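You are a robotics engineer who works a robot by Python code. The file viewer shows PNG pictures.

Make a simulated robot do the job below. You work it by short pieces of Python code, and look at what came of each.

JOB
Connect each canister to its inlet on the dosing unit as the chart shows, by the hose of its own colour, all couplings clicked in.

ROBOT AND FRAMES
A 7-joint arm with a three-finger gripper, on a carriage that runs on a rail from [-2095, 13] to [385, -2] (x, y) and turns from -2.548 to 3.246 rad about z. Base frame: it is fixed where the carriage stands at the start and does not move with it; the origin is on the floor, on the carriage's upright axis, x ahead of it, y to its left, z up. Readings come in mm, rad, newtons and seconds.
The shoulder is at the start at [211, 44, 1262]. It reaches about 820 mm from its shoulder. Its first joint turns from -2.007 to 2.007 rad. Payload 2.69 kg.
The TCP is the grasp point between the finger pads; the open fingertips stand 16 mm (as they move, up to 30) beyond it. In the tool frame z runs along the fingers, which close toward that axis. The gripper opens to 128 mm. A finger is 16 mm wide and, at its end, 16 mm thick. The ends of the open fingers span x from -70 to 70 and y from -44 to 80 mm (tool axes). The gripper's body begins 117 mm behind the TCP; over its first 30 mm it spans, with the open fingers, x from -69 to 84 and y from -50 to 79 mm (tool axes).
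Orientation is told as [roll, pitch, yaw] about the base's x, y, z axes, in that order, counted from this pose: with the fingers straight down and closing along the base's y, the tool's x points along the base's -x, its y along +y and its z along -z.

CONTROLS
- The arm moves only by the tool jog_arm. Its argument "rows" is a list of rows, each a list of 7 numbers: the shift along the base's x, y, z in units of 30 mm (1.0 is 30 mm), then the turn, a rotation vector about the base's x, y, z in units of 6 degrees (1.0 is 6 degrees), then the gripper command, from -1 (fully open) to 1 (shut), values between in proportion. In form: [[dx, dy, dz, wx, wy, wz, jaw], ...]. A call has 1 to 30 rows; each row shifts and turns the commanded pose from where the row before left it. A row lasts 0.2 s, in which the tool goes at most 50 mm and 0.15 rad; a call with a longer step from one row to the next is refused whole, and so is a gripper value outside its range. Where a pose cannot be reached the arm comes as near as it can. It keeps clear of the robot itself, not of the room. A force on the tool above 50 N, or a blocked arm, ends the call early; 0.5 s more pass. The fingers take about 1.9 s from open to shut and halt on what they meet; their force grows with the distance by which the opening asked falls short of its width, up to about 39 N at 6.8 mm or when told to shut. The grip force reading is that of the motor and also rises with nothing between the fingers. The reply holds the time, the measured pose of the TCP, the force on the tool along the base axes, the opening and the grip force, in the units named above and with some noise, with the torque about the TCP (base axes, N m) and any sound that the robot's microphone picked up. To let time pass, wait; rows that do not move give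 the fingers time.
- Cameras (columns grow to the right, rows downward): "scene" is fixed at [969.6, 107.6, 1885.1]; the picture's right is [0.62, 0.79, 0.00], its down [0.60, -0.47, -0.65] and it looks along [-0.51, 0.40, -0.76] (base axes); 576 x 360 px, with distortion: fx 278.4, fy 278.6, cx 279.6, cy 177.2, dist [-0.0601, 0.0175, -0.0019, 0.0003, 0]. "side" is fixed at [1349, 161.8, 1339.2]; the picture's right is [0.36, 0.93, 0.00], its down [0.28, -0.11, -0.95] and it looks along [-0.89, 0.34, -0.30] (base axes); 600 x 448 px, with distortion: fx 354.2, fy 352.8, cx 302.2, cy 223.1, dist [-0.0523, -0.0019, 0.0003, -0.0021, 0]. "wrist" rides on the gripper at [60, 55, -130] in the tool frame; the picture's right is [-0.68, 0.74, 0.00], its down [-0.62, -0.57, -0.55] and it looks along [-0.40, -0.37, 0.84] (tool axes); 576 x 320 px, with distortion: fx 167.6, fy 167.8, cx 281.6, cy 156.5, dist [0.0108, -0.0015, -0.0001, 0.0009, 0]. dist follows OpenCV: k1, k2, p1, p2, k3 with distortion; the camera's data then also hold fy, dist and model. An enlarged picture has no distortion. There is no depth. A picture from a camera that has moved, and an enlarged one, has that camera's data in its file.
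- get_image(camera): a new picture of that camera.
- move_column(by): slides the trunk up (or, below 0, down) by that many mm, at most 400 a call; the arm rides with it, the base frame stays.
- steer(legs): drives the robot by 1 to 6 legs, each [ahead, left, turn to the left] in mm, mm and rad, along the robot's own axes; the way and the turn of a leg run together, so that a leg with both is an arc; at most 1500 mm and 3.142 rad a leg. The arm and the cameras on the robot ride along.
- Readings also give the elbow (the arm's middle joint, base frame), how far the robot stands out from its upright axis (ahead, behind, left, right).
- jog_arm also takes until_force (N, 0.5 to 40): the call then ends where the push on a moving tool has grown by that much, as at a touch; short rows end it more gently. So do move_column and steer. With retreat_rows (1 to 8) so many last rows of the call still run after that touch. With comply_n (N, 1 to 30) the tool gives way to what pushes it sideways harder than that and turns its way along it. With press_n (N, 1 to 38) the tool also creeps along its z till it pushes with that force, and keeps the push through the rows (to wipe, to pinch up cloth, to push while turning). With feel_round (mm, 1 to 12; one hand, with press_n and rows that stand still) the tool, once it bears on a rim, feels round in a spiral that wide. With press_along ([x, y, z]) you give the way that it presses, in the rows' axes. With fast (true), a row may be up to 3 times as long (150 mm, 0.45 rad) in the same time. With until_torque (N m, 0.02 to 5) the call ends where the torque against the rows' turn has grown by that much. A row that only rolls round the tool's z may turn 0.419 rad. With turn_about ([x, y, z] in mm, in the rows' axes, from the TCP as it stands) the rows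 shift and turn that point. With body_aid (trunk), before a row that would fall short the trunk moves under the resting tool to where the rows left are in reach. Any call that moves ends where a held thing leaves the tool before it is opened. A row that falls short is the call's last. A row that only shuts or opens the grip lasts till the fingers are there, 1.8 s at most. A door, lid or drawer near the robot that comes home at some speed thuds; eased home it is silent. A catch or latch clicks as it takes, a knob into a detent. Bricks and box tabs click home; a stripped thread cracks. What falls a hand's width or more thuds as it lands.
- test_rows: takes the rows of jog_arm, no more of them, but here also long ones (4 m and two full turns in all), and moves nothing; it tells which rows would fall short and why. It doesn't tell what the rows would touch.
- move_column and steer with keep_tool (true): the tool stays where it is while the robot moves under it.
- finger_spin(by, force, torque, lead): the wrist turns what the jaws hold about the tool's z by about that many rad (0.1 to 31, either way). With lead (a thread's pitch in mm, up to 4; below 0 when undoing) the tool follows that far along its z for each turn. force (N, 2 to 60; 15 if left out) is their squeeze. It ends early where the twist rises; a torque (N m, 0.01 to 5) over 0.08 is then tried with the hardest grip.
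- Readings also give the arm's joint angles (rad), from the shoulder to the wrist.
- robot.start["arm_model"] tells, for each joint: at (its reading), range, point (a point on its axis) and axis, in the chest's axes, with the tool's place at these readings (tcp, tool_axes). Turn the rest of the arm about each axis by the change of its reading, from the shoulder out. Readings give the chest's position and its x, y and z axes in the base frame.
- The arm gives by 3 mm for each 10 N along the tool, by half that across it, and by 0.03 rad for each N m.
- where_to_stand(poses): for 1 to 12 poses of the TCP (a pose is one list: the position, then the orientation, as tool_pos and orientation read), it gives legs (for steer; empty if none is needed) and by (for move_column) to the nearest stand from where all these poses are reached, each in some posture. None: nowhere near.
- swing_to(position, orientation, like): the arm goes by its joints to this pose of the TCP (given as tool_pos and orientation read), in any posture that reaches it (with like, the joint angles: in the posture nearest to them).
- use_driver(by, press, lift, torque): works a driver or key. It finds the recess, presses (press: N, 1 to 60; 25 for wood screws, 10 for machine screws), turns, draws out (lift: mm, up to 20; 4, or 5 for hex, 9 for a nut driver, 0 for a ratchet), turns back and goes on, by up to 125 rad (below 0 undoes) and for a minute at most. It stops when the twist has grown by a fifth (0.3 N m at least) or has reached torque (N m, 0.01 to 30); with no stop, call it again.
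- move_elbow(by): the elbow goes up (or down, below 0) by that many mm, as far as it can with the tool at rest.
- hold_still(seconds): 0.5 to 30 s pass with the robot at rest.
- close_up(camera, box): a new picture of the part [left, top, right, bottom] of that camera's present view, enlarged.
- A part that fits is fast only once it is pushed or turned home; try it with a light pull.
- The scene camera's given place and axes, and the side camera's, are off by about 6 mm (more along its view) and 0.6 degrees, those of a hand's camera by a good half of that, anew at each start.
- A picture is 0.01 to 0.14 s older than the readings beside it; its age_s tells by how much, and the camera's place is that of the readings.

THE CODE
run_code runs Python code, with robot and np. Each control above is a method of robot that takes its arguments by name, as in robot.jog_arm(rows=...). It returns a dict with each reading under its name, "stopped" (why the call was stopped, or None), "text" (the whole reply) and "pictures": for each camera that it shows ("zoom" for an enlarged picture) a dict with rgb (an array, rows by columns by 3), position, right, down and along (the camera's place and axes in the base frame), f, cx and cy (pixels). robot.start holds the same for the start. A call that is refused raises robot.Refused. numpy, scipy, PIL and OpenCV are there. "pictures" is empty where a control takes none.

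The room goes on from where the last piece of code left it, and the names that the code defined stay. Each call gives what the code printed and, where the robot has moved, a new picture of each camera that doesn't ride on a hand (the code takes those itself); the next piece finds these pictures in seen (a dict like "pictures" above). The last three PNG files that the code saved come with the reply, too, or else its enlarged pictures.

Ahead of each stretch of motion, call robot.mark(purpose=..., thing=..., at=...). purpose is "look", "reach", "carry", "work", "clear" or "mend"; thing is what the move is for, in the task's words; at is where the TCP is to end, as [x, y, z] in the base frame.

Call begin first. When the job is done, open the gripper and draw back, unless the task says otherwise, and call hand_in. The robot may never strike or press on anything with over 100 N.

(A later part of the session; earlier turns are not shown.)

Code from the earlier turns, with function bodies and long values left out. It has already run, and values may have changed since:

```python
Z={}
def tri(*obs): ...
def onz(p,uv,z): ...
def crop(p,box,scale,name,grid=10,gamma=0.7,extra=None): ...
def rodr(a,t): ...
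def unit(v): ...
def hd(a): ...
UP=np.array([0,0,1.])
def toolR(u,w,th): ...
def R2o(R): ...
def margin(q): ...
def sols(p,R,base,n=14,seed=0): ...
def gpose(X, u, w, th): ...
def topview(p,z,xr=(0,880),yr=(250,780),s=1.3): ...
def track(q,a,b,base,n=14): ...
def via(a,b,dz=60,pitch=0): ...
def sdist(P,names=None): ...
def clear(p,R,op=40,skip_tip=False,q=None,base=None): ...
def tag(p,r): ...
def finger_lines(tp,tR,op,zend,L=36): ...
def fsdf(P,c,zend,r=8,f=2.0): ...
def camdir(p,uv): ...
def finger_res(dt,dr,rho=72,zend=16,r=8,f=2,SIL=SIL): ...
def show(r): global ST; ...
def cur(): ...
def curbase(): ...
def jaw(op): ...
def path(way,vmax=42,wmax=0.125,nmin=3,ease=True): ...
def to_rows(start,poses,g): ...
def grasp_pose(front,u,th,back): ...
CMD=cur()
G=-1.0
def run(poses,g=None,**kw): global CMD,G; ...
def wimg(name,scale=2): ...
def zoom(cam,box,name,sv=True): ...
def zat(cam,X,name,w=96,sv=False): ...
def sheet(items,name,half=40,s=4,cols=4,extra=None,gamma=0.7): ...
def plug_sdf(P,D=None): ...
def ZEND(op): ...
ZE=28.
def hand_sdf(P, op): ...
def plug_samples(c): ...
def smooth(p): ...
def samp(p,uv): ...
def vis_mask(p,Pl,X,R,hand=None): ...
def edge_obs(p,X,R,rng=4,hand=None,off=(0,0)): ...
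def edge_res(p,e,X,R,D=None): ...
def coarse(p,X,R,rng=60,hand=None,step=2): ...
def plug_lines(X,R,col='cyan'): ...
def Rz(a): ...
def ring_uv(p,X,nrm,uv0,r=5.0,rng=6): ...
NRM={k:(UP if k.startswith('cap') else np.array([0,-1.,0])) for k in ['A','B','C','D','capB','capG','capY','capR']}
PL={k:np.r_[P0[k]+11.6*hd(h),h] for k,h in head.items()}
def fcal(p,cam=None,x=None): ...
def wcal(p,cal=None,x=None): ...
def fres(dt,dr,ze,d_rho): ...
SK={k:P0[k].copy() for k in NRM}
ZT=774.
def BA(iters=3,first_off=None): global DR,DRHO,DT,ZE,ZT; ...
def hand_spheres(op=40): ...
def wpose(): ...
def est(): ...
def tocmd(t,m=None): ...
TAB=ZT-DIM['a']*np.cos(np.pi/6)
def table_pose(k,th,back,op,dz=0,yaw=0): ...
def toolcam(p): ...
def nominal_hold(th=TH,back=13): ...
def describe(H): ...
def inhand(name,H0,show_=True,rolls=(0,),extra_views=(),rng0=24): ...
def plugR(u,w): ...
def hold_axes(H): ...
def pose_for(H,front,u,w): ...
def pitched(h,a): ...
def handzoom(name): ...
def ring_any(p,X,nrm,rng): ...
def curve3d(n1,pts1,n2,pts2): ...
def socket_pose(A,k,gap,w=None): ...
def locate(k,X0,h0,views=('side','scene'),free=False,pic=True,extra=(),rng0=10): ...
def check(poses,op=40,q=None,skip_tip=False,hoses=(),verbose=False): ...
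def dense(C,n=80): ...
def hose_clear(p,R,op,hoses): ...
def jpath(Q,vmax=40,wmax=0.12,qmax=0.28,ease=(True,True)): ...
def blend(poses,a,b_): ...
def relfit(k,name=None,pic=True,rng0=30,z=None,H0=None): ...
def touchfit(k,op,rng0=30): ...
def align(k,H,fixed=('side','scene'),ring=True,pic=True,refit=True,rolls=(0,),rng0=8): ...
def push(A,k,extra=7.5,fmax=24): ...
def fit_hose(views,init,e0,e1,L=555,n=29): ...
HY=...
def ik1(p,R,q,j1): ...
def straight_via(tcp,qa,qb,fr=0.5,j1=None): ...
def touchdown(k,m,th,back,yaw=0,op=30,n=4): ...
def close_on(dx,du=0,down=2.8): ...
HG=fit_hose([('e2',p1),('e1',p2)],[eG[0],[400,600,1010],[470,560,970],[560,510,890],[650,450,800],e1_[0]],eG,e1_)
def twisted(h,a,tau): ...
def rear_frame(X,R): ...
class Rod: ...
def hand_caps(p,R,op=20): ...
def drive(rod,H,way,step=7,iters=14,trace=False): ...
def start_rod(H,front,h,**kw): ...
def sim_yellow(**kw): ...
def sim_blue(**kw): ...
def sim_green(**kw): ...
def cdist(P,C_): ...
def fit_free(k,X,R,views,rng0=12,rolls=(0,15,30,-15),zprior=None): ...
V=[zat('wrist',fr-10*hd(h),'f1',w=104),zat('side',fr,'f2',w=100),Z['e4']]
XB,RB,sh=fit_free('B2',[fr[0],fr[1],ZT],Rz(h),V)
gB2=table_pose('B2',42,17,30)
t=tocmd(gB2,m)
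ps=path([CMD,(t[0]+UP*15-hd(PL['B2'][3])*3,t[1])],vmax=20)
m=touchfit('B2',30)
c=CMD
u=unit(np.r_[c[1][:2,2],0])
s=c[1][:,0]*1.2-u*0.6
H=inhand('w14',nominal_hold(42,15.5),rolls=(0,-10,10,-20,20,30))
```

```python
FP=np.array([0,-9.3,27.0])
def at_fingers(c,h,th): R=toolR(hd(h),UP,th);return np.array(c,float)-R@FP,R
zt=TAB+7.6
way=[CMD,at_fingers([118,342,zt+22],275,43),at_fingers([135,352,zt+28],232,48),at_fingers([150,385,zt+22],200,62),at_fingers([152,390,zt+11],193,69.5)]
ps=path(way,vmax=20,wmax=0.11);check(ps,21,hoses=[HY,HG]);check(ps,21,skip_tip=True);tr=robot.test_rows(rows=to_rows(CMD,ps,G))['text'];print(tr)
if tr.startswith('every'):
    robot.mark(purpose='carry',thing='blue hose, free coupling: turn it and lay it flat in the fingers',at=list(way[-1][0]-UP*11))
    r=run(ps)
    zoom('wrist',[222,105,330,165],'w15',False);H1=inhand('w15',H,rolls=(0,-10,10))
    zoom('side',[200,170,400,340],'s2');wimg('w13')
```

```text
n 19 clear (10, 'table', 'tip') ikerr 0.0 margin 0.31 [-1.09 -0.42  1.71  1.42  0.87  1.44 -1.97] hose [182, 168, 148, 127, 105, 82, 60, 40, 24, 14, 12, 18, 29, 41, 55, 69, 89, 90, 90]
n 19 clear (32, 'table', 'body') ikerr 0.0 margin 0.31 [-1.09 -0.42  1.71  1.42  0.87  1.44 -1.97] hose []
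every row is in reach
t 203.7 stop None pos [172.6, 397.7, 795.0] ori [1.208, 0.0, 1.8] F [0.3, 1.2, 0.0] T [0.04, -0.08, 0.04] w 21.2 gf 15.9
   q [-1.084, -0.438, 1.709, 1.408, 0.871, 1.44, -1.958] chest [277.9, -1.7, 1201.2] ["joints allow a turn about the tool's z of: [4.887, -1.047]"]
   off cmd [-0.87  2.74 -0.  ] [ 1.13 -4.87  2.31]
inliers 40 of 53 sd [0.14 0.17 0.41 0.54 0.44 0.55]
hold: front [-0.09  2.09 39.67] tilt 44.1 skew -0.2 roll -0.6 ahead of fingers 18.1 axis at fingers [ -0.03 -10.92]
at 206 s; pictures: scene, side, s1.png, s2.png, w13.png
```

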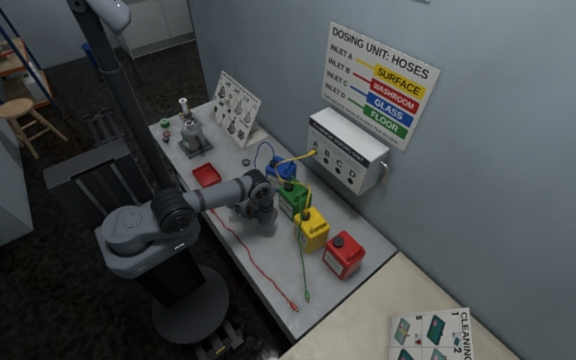

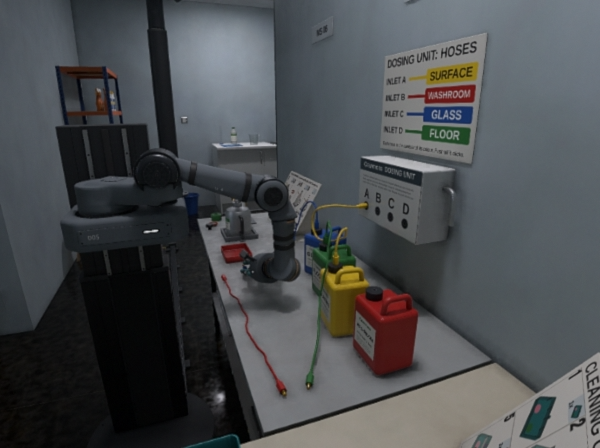

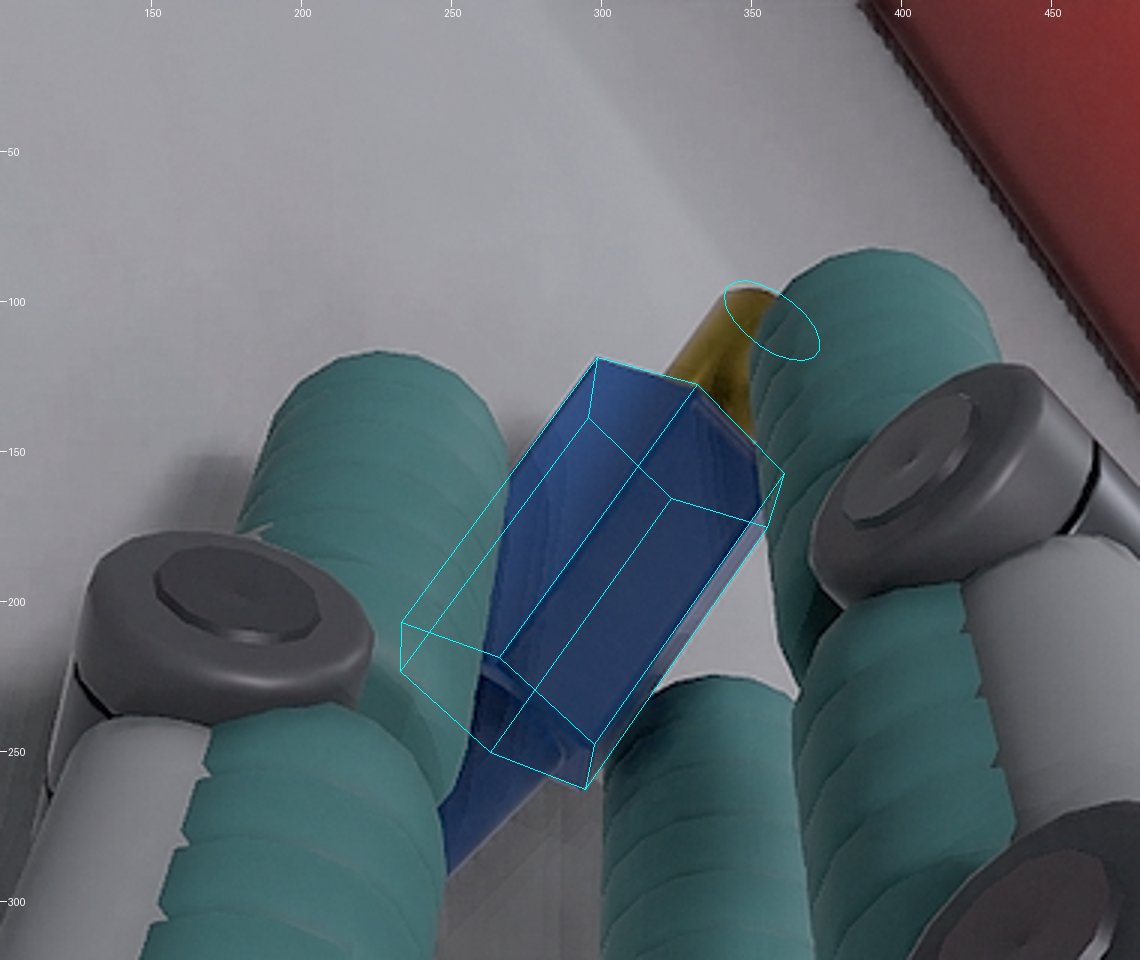

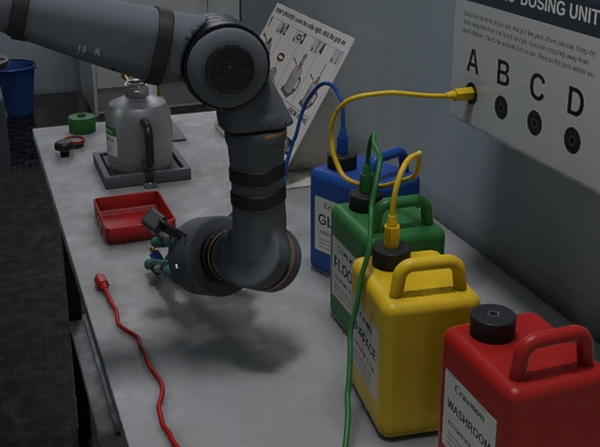

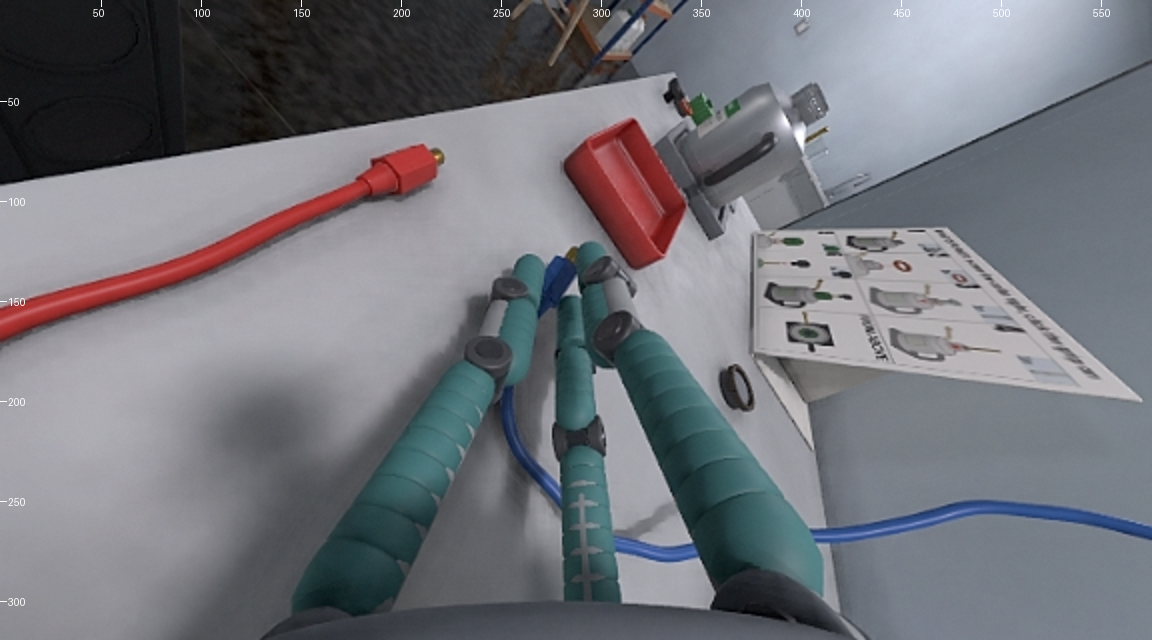

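```python
c=CMD
r=run([(c[0]-UP*d,c[1]) for d in np.r_[2,4,np.arange(5.3,17,1.2)]],until_force=8)
zoom('wrist',[222,105,330,165],'w16',False)
def inhand_multi(name,tilts,back=16.5,rolls=(0,),skews=(0,)):
    import io,contextlib;best=None
    for th in tilts:
        for sk in skews:
            H0=nominal_hold(th,back);Rs_=rodr([0,1,0],np.radians(sk));pv=np.array([0,-9.5,ZE-2.5]);H0=(pv+Rs_@(H0[0]-pv),Rs_@H0[1])
            f=io.StringIO()
            with contextlib.redirect_stdout(f): Hh=inhand(name,H0,False,rolls=rolls)
            sc=int(f.getvalue().split()[1])
            if best is None or sc>best[0]: best=(sc,Hh)
    return inhand(name,best[1],rng0=4)
H=inhand_multi('w16',(46,54,62,69),rolls=(0,-15,15))
```

```text
t 209.2 stop stopped in row 10: the force on the tool changed by as much as was asked; the commanded pose now lies on the row's line, as far along as the tool got pos [172.9, 396.5, 786.9] ori [1.217, 0.0, 1.799] F [-1.2, 0.4, -0.1] T [0.04, 0.03, 0.01] w 21.2 gf 15.5
   q [-1.089, -0.431, 1.749, 1.356, 0.857, 1.454, -1.951] chest [278.0, -1.7, 1201.0] ["joints allow a turn about the tool's z of: [4.887, -1.047]", "stopped in row 10: the force on the tool changed by as much as was asked; the commanded pose now lies on the row's line, as far along as the tool got"]
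   off cmd [-0.57  1.54  8.  ] [-0.9   3.89  1.31]
inliers 36 of 62 sd [0.13 0.14 0.39 0.32 0.32 0.63]
hold: front [ 0.69 -2.82 43.16] tilt 66.8 skew 2.0 roll 4.0 ahead of fingers 17.5 axis at fingers [ 0.07 -9.72]
at 209 s; pictures: scene, side, s1.png
```

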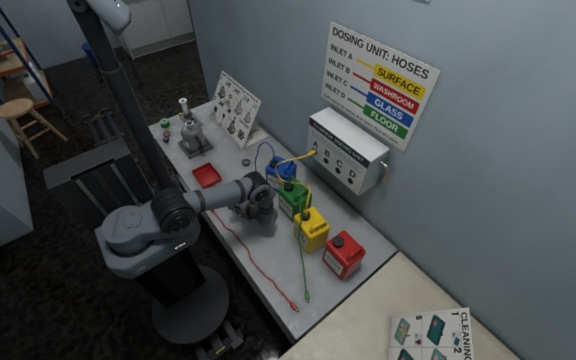

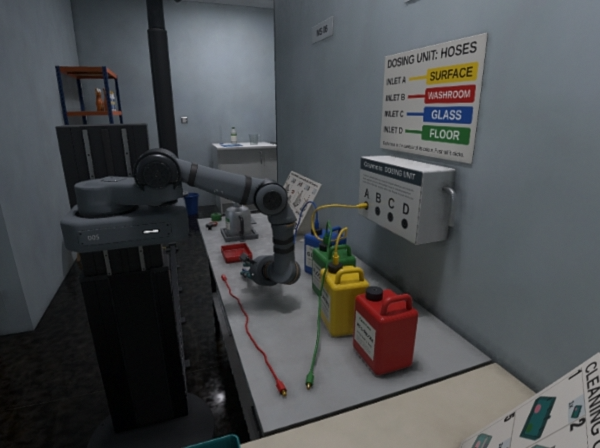

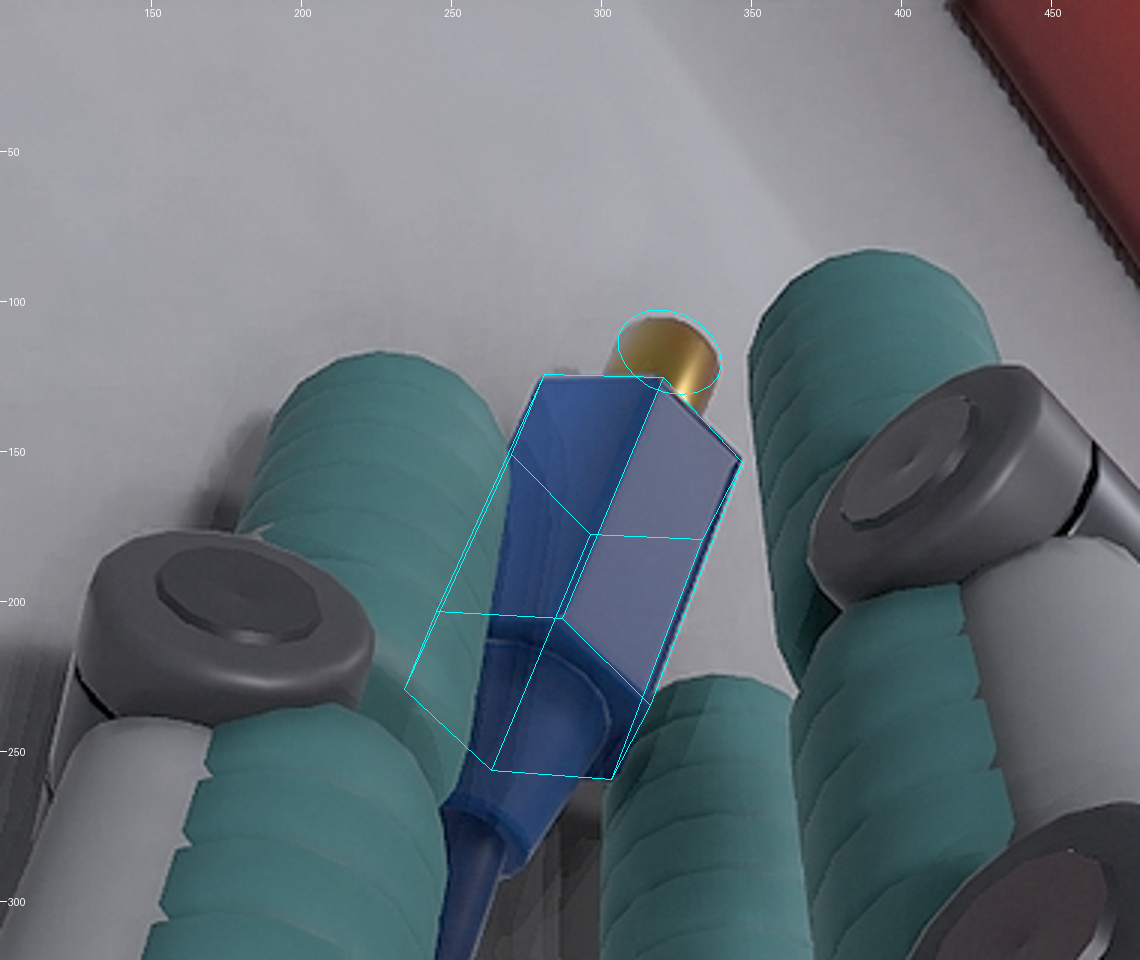

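```python
CT=pose_for(H,SK['C'],-NRM['C'],UP);Xw=CMD[0]+CMD[1]@H[0]
way=[CMD,pose_for(H,Xw+[4,2,50],*pitched(190,4)),pose_for(H,[215,450,1000],*pitched(160,16)),pose_for(H,[340,560,1140],*pitched(118,10)),pose_for(H,[480,670,1125],*pitched(96,4)),pose_for(H,SK['C']+[-3,-45,18],*pitched(90,1)),pose_for(H,SK['C']-[0,28,0],-NRM['C'],UP)]
ps=path(way,vmax=34,wmax=0.11);q=check(ps+[CT],20,hoses=[HY,HG],verbose=True);print(robot.test_rows(rows=to_rows(CMD,ps,G)[:30])['text'])
```

```text
[173. 396. 798.] [-1.08 -0.45  1.68  1.47  0.92  1.41 -1.98] (15, 'table', 'tip')
[174. 395. 821.] [-1.06 -0.48  1.55  1.68  1.03  1.33 -2.03] (37, 'table', 'tip')
[176. 395. 854.] [-1.04 -0.51  1.37  1.92  1.18  1.24 -2.09] (69, 'table', 'tip')
[183. 398. 887.] [-1.03 -0.53  1.21  2.11  1.3   1.19 -2.1 ] (101, 'table', 'tip')
[192. 404. 918.] [-1.02 -0.54  1.06  2.24  1.38  1.15 -2.08] (127, 'cG', 'box')
[204. 411. 948.] [-1.01 -0.53  0.91  2.35  1.44  1.11 -2.02] (150, 'cG', 'box')
[217. 420. 977.] [-1.   -0.52  0.77  2.43  1.47  1.08 -1.94] (156, 'cB', 'tip')
[ 232.  430. 1005.] [-1.   -0.5   0.63  2.49  1.5   1.04 -1.83] (156, 'cB', 'tip')
[ 246.  439. 1032.] [-0.99 -0.48  0.49  2.55  1.53  1.   -1.72] (161, 'cB', 'tip')
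[ 259.  449. 1058.] [-0.97 -0.5   0.37  2.57  1.56  0.96 -1.6 ] (172, 'cB', 'tip')
[ 273.  460. 1084.] [-0.93 -0.54  0.25  2.57  1.6   0.91 -1.45] (180, 'cG', 'tip')
[ 288.  472. 1109.] [-0.91 -0.57  0.15  2.57  1.63  0.84 -1.3 ] (189, 'cG', 'tip')
[ 303.  485. 1131.] [-0.91 -0.55  0.07  2.57  1.65  0.78 -1.17] (200, 'cG', 'tip')
[ 320.  500. 1150.] [-0.93 -0.53  0.    2.55  1.69  0.72 -1.07] (208, 'hB', 'tip')
[ 339.  515. 1162.] [-0.94 -0.49 -0.03  2.54  1.77  0.67 -1.03] (208, 'unit', 'tip')
[ 360.  533. 1166.] [-0.97 -0.43 -0.02  2.54  1.9   0.65 -1.1 ] (189, 'unit', 'tip')
[ 386.  553. 1165.] [-1.   -0.36  0.03  2.52  2.01  0.67 -1.19] (169, 'unit', 'tip')
[ 413.  572. 1162.] [-1.01 -0.31  0.09  2.49  2.09  0.69 -1.26] (148, 'unit', 'tip')
[ 439.  592. 1159.] [-1.02 -0.26  0.16  2.44  2.16  0.71 -1.32] (128, 'unit', 'tip')
[ 464.  613. 1154.] [-1.04 -0.21  0.24  2.38  2.24  0.73 -1.38] (107, 'unit', 'tip')
[ 486.  637. 1145.] [-1.08 -0.16  0.33  2.33  2.36  0.77 -1.48] (84, 'unit', 'tip')
[ 498.  652. 1119.] [-1.12 -0.11  0.45  2.31  2.46  0.9  -1.63] (68, 'unit', 'tip')
[ 506.  667. 1090.] [-1.14 -0.1   0.59  2.27  2.51  1.02 -1.74] (54, 'unit', 'tip')
[ 509.  680. 1072.] [-1.15 -0.1   0.68  2.22  2.52  1.08 -1.78] (40, 'unit', 'tip')
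[ 510.  688. 1064.] [-1.15 -0.1   0.73  2.18  2.52  1.1  -1.79] (33, 'unit', 'tip')
[ 510.  716. 1064.] [-1.17 -0.09  0.76  2.05  2.55  1.   -1.73] (5, 'unit', 'tip')
n 26 clear (5, 'unit', 'tip') ikerr 11.5 margin 0.00 [-1.17 -0.09  0.76  2.05  2.55  1.   -1.73] hose [92, 95, 103, 107, 115, 127, 130, 123, 118, 118, 100, 85, 92, 111, 110, 95, 84, 84, 78, 74, 68, 62, 45, 36, 30, 26]
every row is in reach
at 209 s; pictures: scene, side
```

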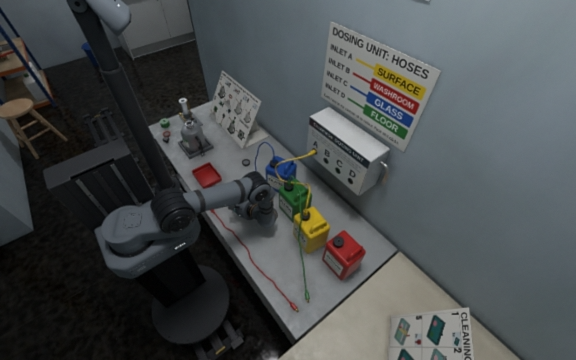

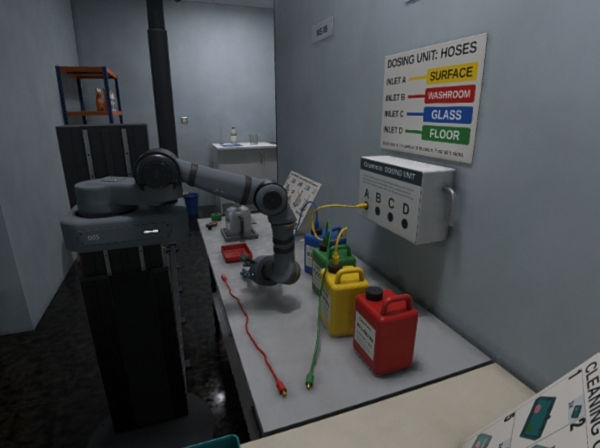

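```python
way=[CMD,pose_for(H,Xw+[4,3,50],*pitched(190,4)),pose_for(H,[210,485,1000],*pitched(160,18)),pose_for(H,[345,600,1135],*pitched(118,12)),pose_for(H,[480,680,1122],*pitched(96,4)),pose_for(H,SK['C']+[-3,-43,18],*pitched(90,1)),pose_for(H,SK['C']-[0,28,0],-NRM['C'],UP)]
ps=path(way,vmax=32,wmax=0.11);q=check(ps,20,hoses=[HY,HG]);tr=robot.test_rows(rows=to_rows(CMD,ps,G)[:30])['text'];print(tr)
if tr.startswith('every') and len(ps)<=30:
    robot.mark(purpose='carry',thing='blue hose coupling to inlet C',at=list(CT[0]))
    r=run([(CMD[0]+UP*0.5,CMD[1])],jaw(11))
    r=run(ps)
    zoom('scene',[220,100,400,280],'s2');zoom('side',[200,130,460,380],'s3')
    A_=align('C',H,rolls=(0,10,20))
```

```text
n 26 clear (14, 'table', 'tip') ikerr 0.1 margin 0.15 [-1.27  0.08  0.73  2.18  2.45  1.11 -1.78] hose [91, 94, 100, 102, 105, 109, 114, 108, 97, 95, 92, 74, 60, 65, 81, 90, 89, 81, 74, 77, 74, 67, 62, 45, 35, 30]
every row is in reach
t 214.4 stop None pos [173.0, 396.3, 786.3] ori [1.218, 0.001, 1.801] F [-0.4, -0.6, -0.7] T [0.01, -0.02, -0.01] w 19.7 gf 34.7
   q [-1.089, -0.429, 1.751, 1.349, 0.852, 1.456, -1.948] chest [277.9, -1.6, 1201.2] ["joints allow a turn about the tool's z of: [4.887, -1.047]"]
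   off cmd [ 0.1 -0.2 -1.1] [-1.2   0.75  2.  ]
t 220.1 stop None pos [509.3, 687.5, 1061.7] ori [1.162, 0.0, -0.041] F [0.1, -0.6, -0.2] T [0.04, -0.03, -0.03] w 19.7 gf 35.3
   q [-1.267, 0.075, 0.728, 2.178, 2.456, 1.101, -1.77] chest [278.1, -1.6, 1201.2] ["joints allow a turn about the tool's z of: [4.712, -1.222]"]
   off cmd [-0.61 -0.53 -2.05] [-3.47  0.14  1.13]
inliers 43 of 59 sd [0.13 0.14 0.36 0.3  0.41 0.69]
hold: front [ 0.88 -2.5  42.71] tilt 66.0 skew 2.6 roll 4.6 ahead of fingers 17.1 axis at fingers [ 0.11 -9.46]
wrist ring off [1.4 0. ] 4.8 2.57
hold: front [ 0.84 -2.43 42.59] tilt 66.0 skew 2.6 roll 3.5 ahead of fingers 17.0 axis at fingers [ 0.08 -9.33]
tool [ 510.66  685.36 1061.68] vs read [ 2.04 -4.09 -0.03] socket shift [0.15 0.06 0.16] | tip-socket [  0.2  -19.18  -1.72] front-socket [  0.27 -31.17  -1.83] axis [ -0.5 100.    0.9] n 54 [46, 51] | top finger behind front 1.6
at 222 s; pictures: scene, side, s2.png, s3.png, al.png
```

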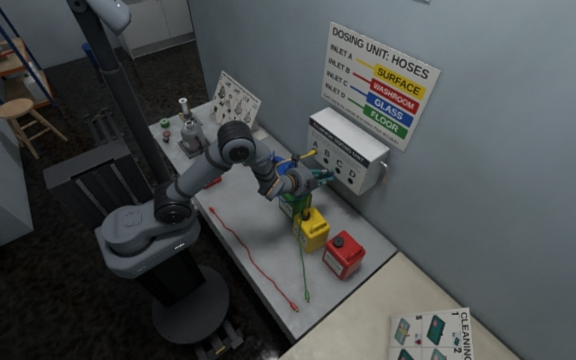

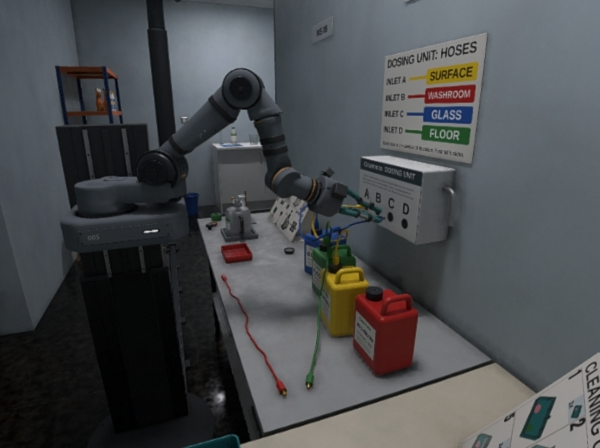

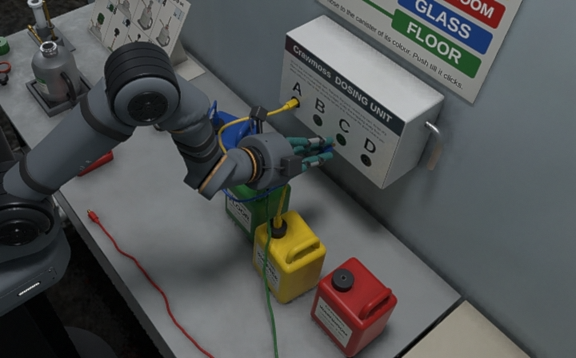

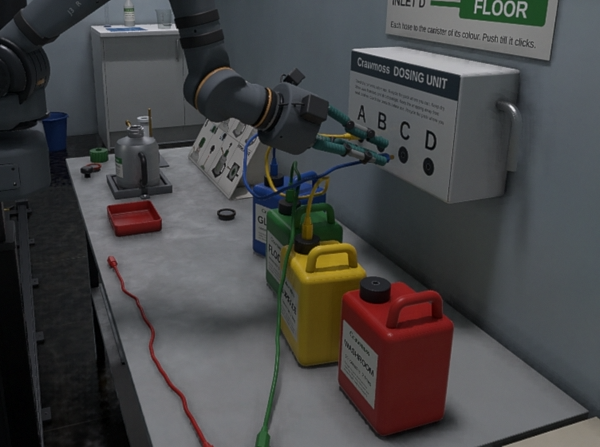

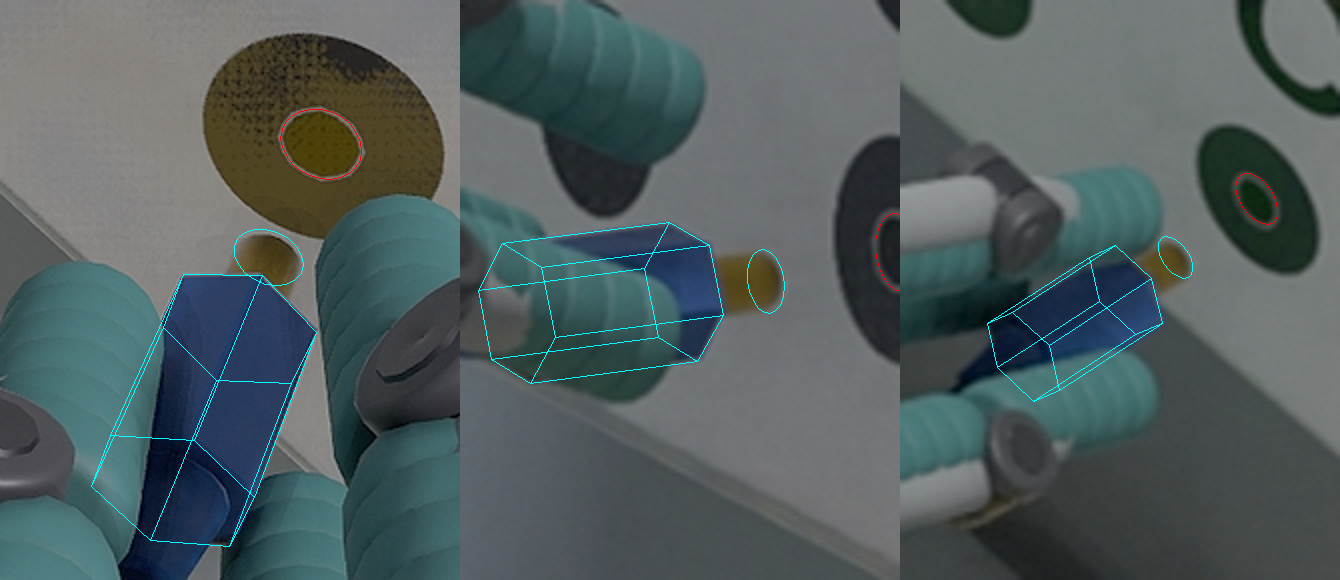

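```python
import inspect
t=socket_pose(A_,'C',14.5)
robot.mark(purpose='carry',thing='blue hose coupling to inlet C',at=[float(v) for v in t[0]])
r=run(path([CMD,t],vmax=7,nmin=3))
A_=align('C',A_['H'])
```

```text
t 223.5 stop None pos [508.8, 704.9, 1065.0] ori [1.156, -0.005, -0.051] F [-0.6, -0.6, 0.2] T [0.03, 0.01, -0.02] w 19.7 gf 34.5
   q [-1.286, 0.073, 0.735, 2.107, 2.499, 1.019, -1.73] chest [277.9, -1.6, 1201.2] ["joints allow a turn about the tool's z of: [4.712, -1.222]"]
   off cmd [-0.3   0.02 -0.91] [-0.85 -4.64  3.01]
inliers 49 of 59 sd [0.13 0.13 0.38 0.3  0.33 0.64]
hold: front [ 0.88 -2.19 42.44] tilt 65.6 skew 2.5 roll 1.2 ahead of fingers 16.9 axis at fingers [ 0.15 -9.15]
wrist ring off [2.6 2. ] 4.8 1.61
hold: front [ 0.86 -2.13 42.37] tilt 65.5 skew 2.5 roll 0.7 ahead of fingers 16.8 axis at fingers [ 0.13 -9.08]
tool [ 510.03  702.47 1064.69] vs read [ 1.72 -3.72 -0.12] socket shift [ 0.45 -0.08  0.06] | tip-socket [-0.15 -2.13  1.58] front-socket [ -0.21 -14.13   1.44] axis [  0.5 100.    1.1] n 55 [47, 54] | top finger behind front 1.3
at 224 s; pictures: scene, side, al.png
```

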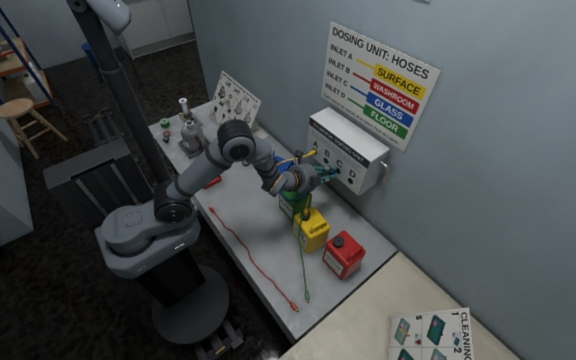

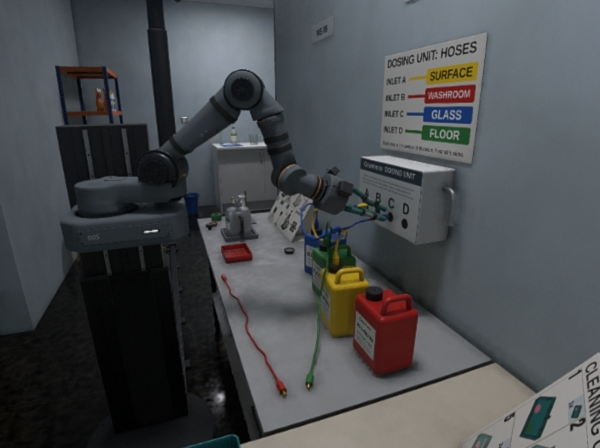

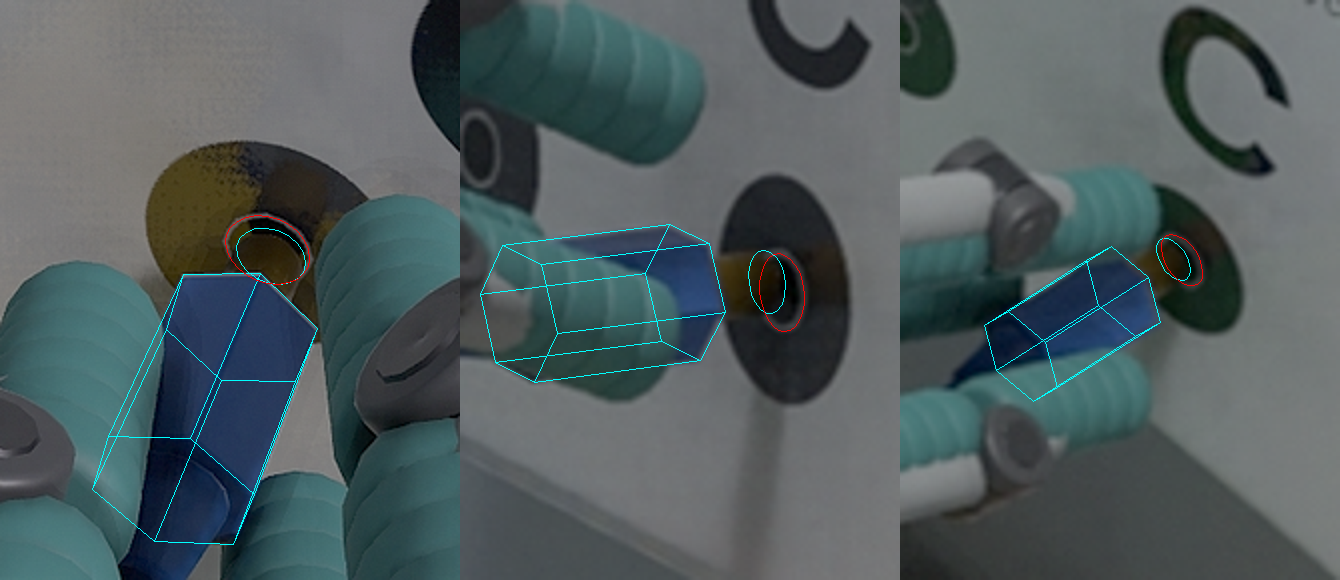

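```python
CT=socket_pose(A_,'C',0)
robot.mark(purpose='work',thing='blue hose coupling into inlet C',at=[float(v) for v in CT[0]])
r=push(A_,'C')
print(r['text'])
if 'snap' in r['text']:
    c=CMD
    r=run([(c[0]+NRM['C']*d,c[1]) for d in (4,7.5,9.5,10.8)])
    print(r['text'])
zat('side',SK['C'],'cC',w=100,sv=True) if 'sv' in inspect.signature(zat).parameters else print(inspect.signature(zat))
```

```text
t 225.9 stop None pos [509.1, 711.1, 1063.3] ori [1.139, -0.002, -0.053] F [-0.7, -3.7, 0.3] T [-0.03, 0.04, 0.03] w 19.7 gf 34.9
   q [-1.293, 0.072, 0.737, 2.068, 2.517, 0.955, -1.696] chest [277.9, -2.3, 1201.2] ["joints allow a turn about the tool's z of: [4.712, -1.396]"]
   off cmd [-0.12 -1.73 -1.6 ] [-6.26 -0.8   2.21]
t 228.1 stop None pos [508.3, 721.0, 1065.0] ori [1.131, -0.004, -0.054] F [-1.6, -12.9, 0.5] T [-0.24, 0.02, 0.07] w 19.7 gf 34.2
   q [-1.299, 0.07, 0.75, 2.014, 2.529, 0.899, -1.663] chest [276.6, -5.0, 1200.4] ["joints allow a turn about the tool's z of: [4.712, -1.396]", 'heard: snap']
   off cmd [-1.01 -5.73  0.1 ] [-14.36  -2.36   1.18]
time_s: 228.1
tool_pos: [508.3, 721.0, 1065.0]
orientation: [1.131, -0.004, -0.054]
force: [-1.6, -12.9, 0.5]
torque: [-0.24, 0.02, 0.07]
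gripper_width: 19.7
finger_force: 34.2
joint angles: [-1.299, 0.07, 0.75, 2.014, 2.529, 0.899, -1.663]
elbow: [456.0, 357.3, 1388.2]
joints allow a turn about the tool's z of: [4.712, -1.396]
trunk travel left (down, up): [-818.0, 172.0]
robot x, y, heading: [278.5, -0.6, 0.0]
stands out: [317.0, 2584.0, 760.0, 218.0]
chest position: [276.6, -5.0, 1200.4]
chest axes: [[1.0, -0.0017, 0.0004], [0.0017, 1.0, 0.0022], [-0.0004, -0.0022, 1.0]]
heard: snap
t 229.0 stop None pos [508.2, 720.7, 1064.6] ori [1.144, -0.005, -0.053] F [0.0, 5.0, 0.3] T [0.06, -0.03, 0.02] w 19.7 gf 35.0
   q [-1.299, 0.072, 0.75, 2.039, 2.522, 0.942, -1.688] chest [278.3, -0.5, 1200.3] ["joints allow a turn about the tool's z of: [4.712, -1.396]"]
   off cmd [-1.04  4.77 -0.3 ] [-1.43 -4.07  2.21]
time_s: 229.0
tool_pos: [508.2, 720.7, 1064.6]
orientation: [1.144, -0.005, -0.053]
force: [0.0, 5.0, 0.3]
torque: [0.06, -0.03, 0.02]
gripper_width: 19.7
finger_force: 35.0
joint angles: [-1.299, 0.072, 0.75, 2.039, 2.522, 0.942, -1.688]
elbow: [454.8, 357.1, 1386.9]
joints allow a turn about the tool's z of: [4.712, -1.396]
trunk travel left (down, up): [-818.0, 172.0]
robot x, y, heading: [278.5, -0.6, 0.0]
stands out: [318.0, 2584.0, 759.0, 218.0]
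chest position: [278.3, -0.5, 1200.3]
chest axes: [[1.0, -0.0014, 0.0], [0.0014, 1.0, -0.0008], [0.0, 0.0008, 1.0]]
at 229 s; pictures: scene, side, cC.png
```

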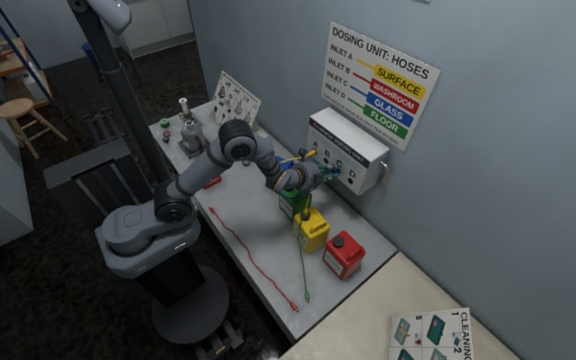

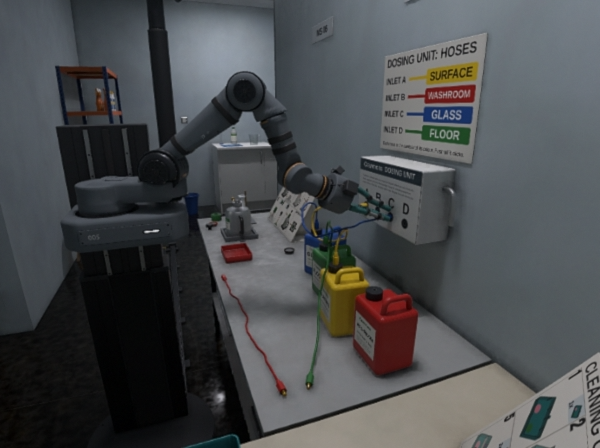

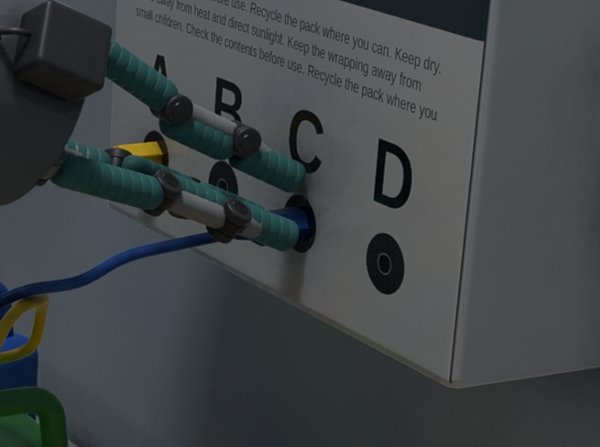

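```python
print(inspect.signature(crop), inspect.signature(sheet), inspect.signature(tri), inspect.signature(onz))
zoom('side',[260,170,460,420-100],'s1')
zoom('side',[250,290,410,410],'s2')
zoom('scene',[250,140,400,320],'s3')
```

```text
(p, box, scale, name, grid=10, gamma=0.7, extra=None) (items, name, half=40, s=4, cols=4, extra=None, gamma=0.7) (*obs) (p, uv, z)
at 232 s; pictures: s1.png, s2.png, s3.png
```

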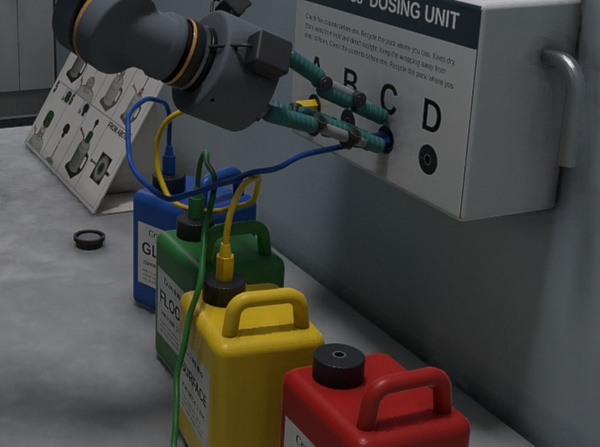

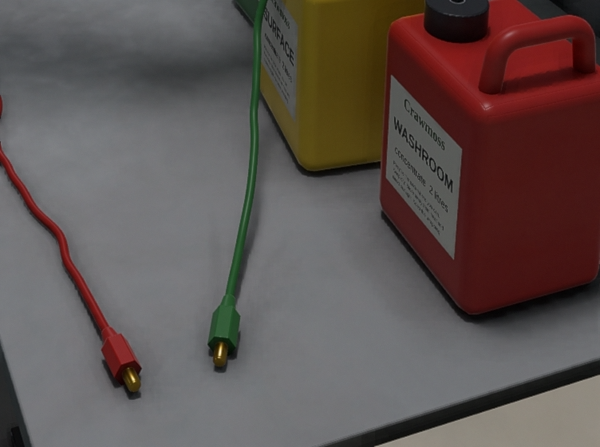

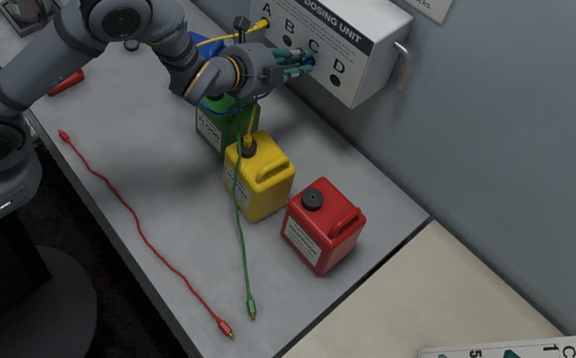

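```python
X,R=locate('G1',PL['G1'][:3],PL['G1'][3],free=True)
G1P=(X,R)
print(np.round(HG[::3]))
print(FP,ZE, [ (w,jaw(w)) for w in (11,17.5,30)])
zoom('side',[250,190,460,400],'s1',False);zoom('scene',[240,130,400,320],'s3',False)
a=crop(Z['s1'],(0,0,Z['s1']['rgb'].shape[1],Z['s1']['rgb'].shape[0]),2,'h1',grid=50,extra=[(HG,'white')])
a=crop(Z['s3'],(0,0,Z['s3']['rgb'].shape[1],Z['s3']['rgb'].shape[0]),2,'h2',grid=50,extra=[(HG,'white')])
```

```text
G1 [767.93 396.4  766.36] heading -29.4 pitch -6.2 roll 1.2 inl 0.69 [94, 99]
[[ 382.  607.  969.]
 [ 408.  602. 1020.]
 [ 461.  583. 1030.]
 [ 508.  561. 1004.]
 [ 541.  540.  959.]
 [ 565.  518.  909.]
 [ 592.  496.  861.]
 [ 629.  478.  819.]
 [ 673.  453.  787.]
 [ 721.  423.  769.]]
[ 0.  -9.3 27. ] 29.584966370173397 [(11, 0.828125), (17.5, 0.7265625), (30, 0.53125)]
at 235 s; pictures: lo.png, h1.png, h2.png
```

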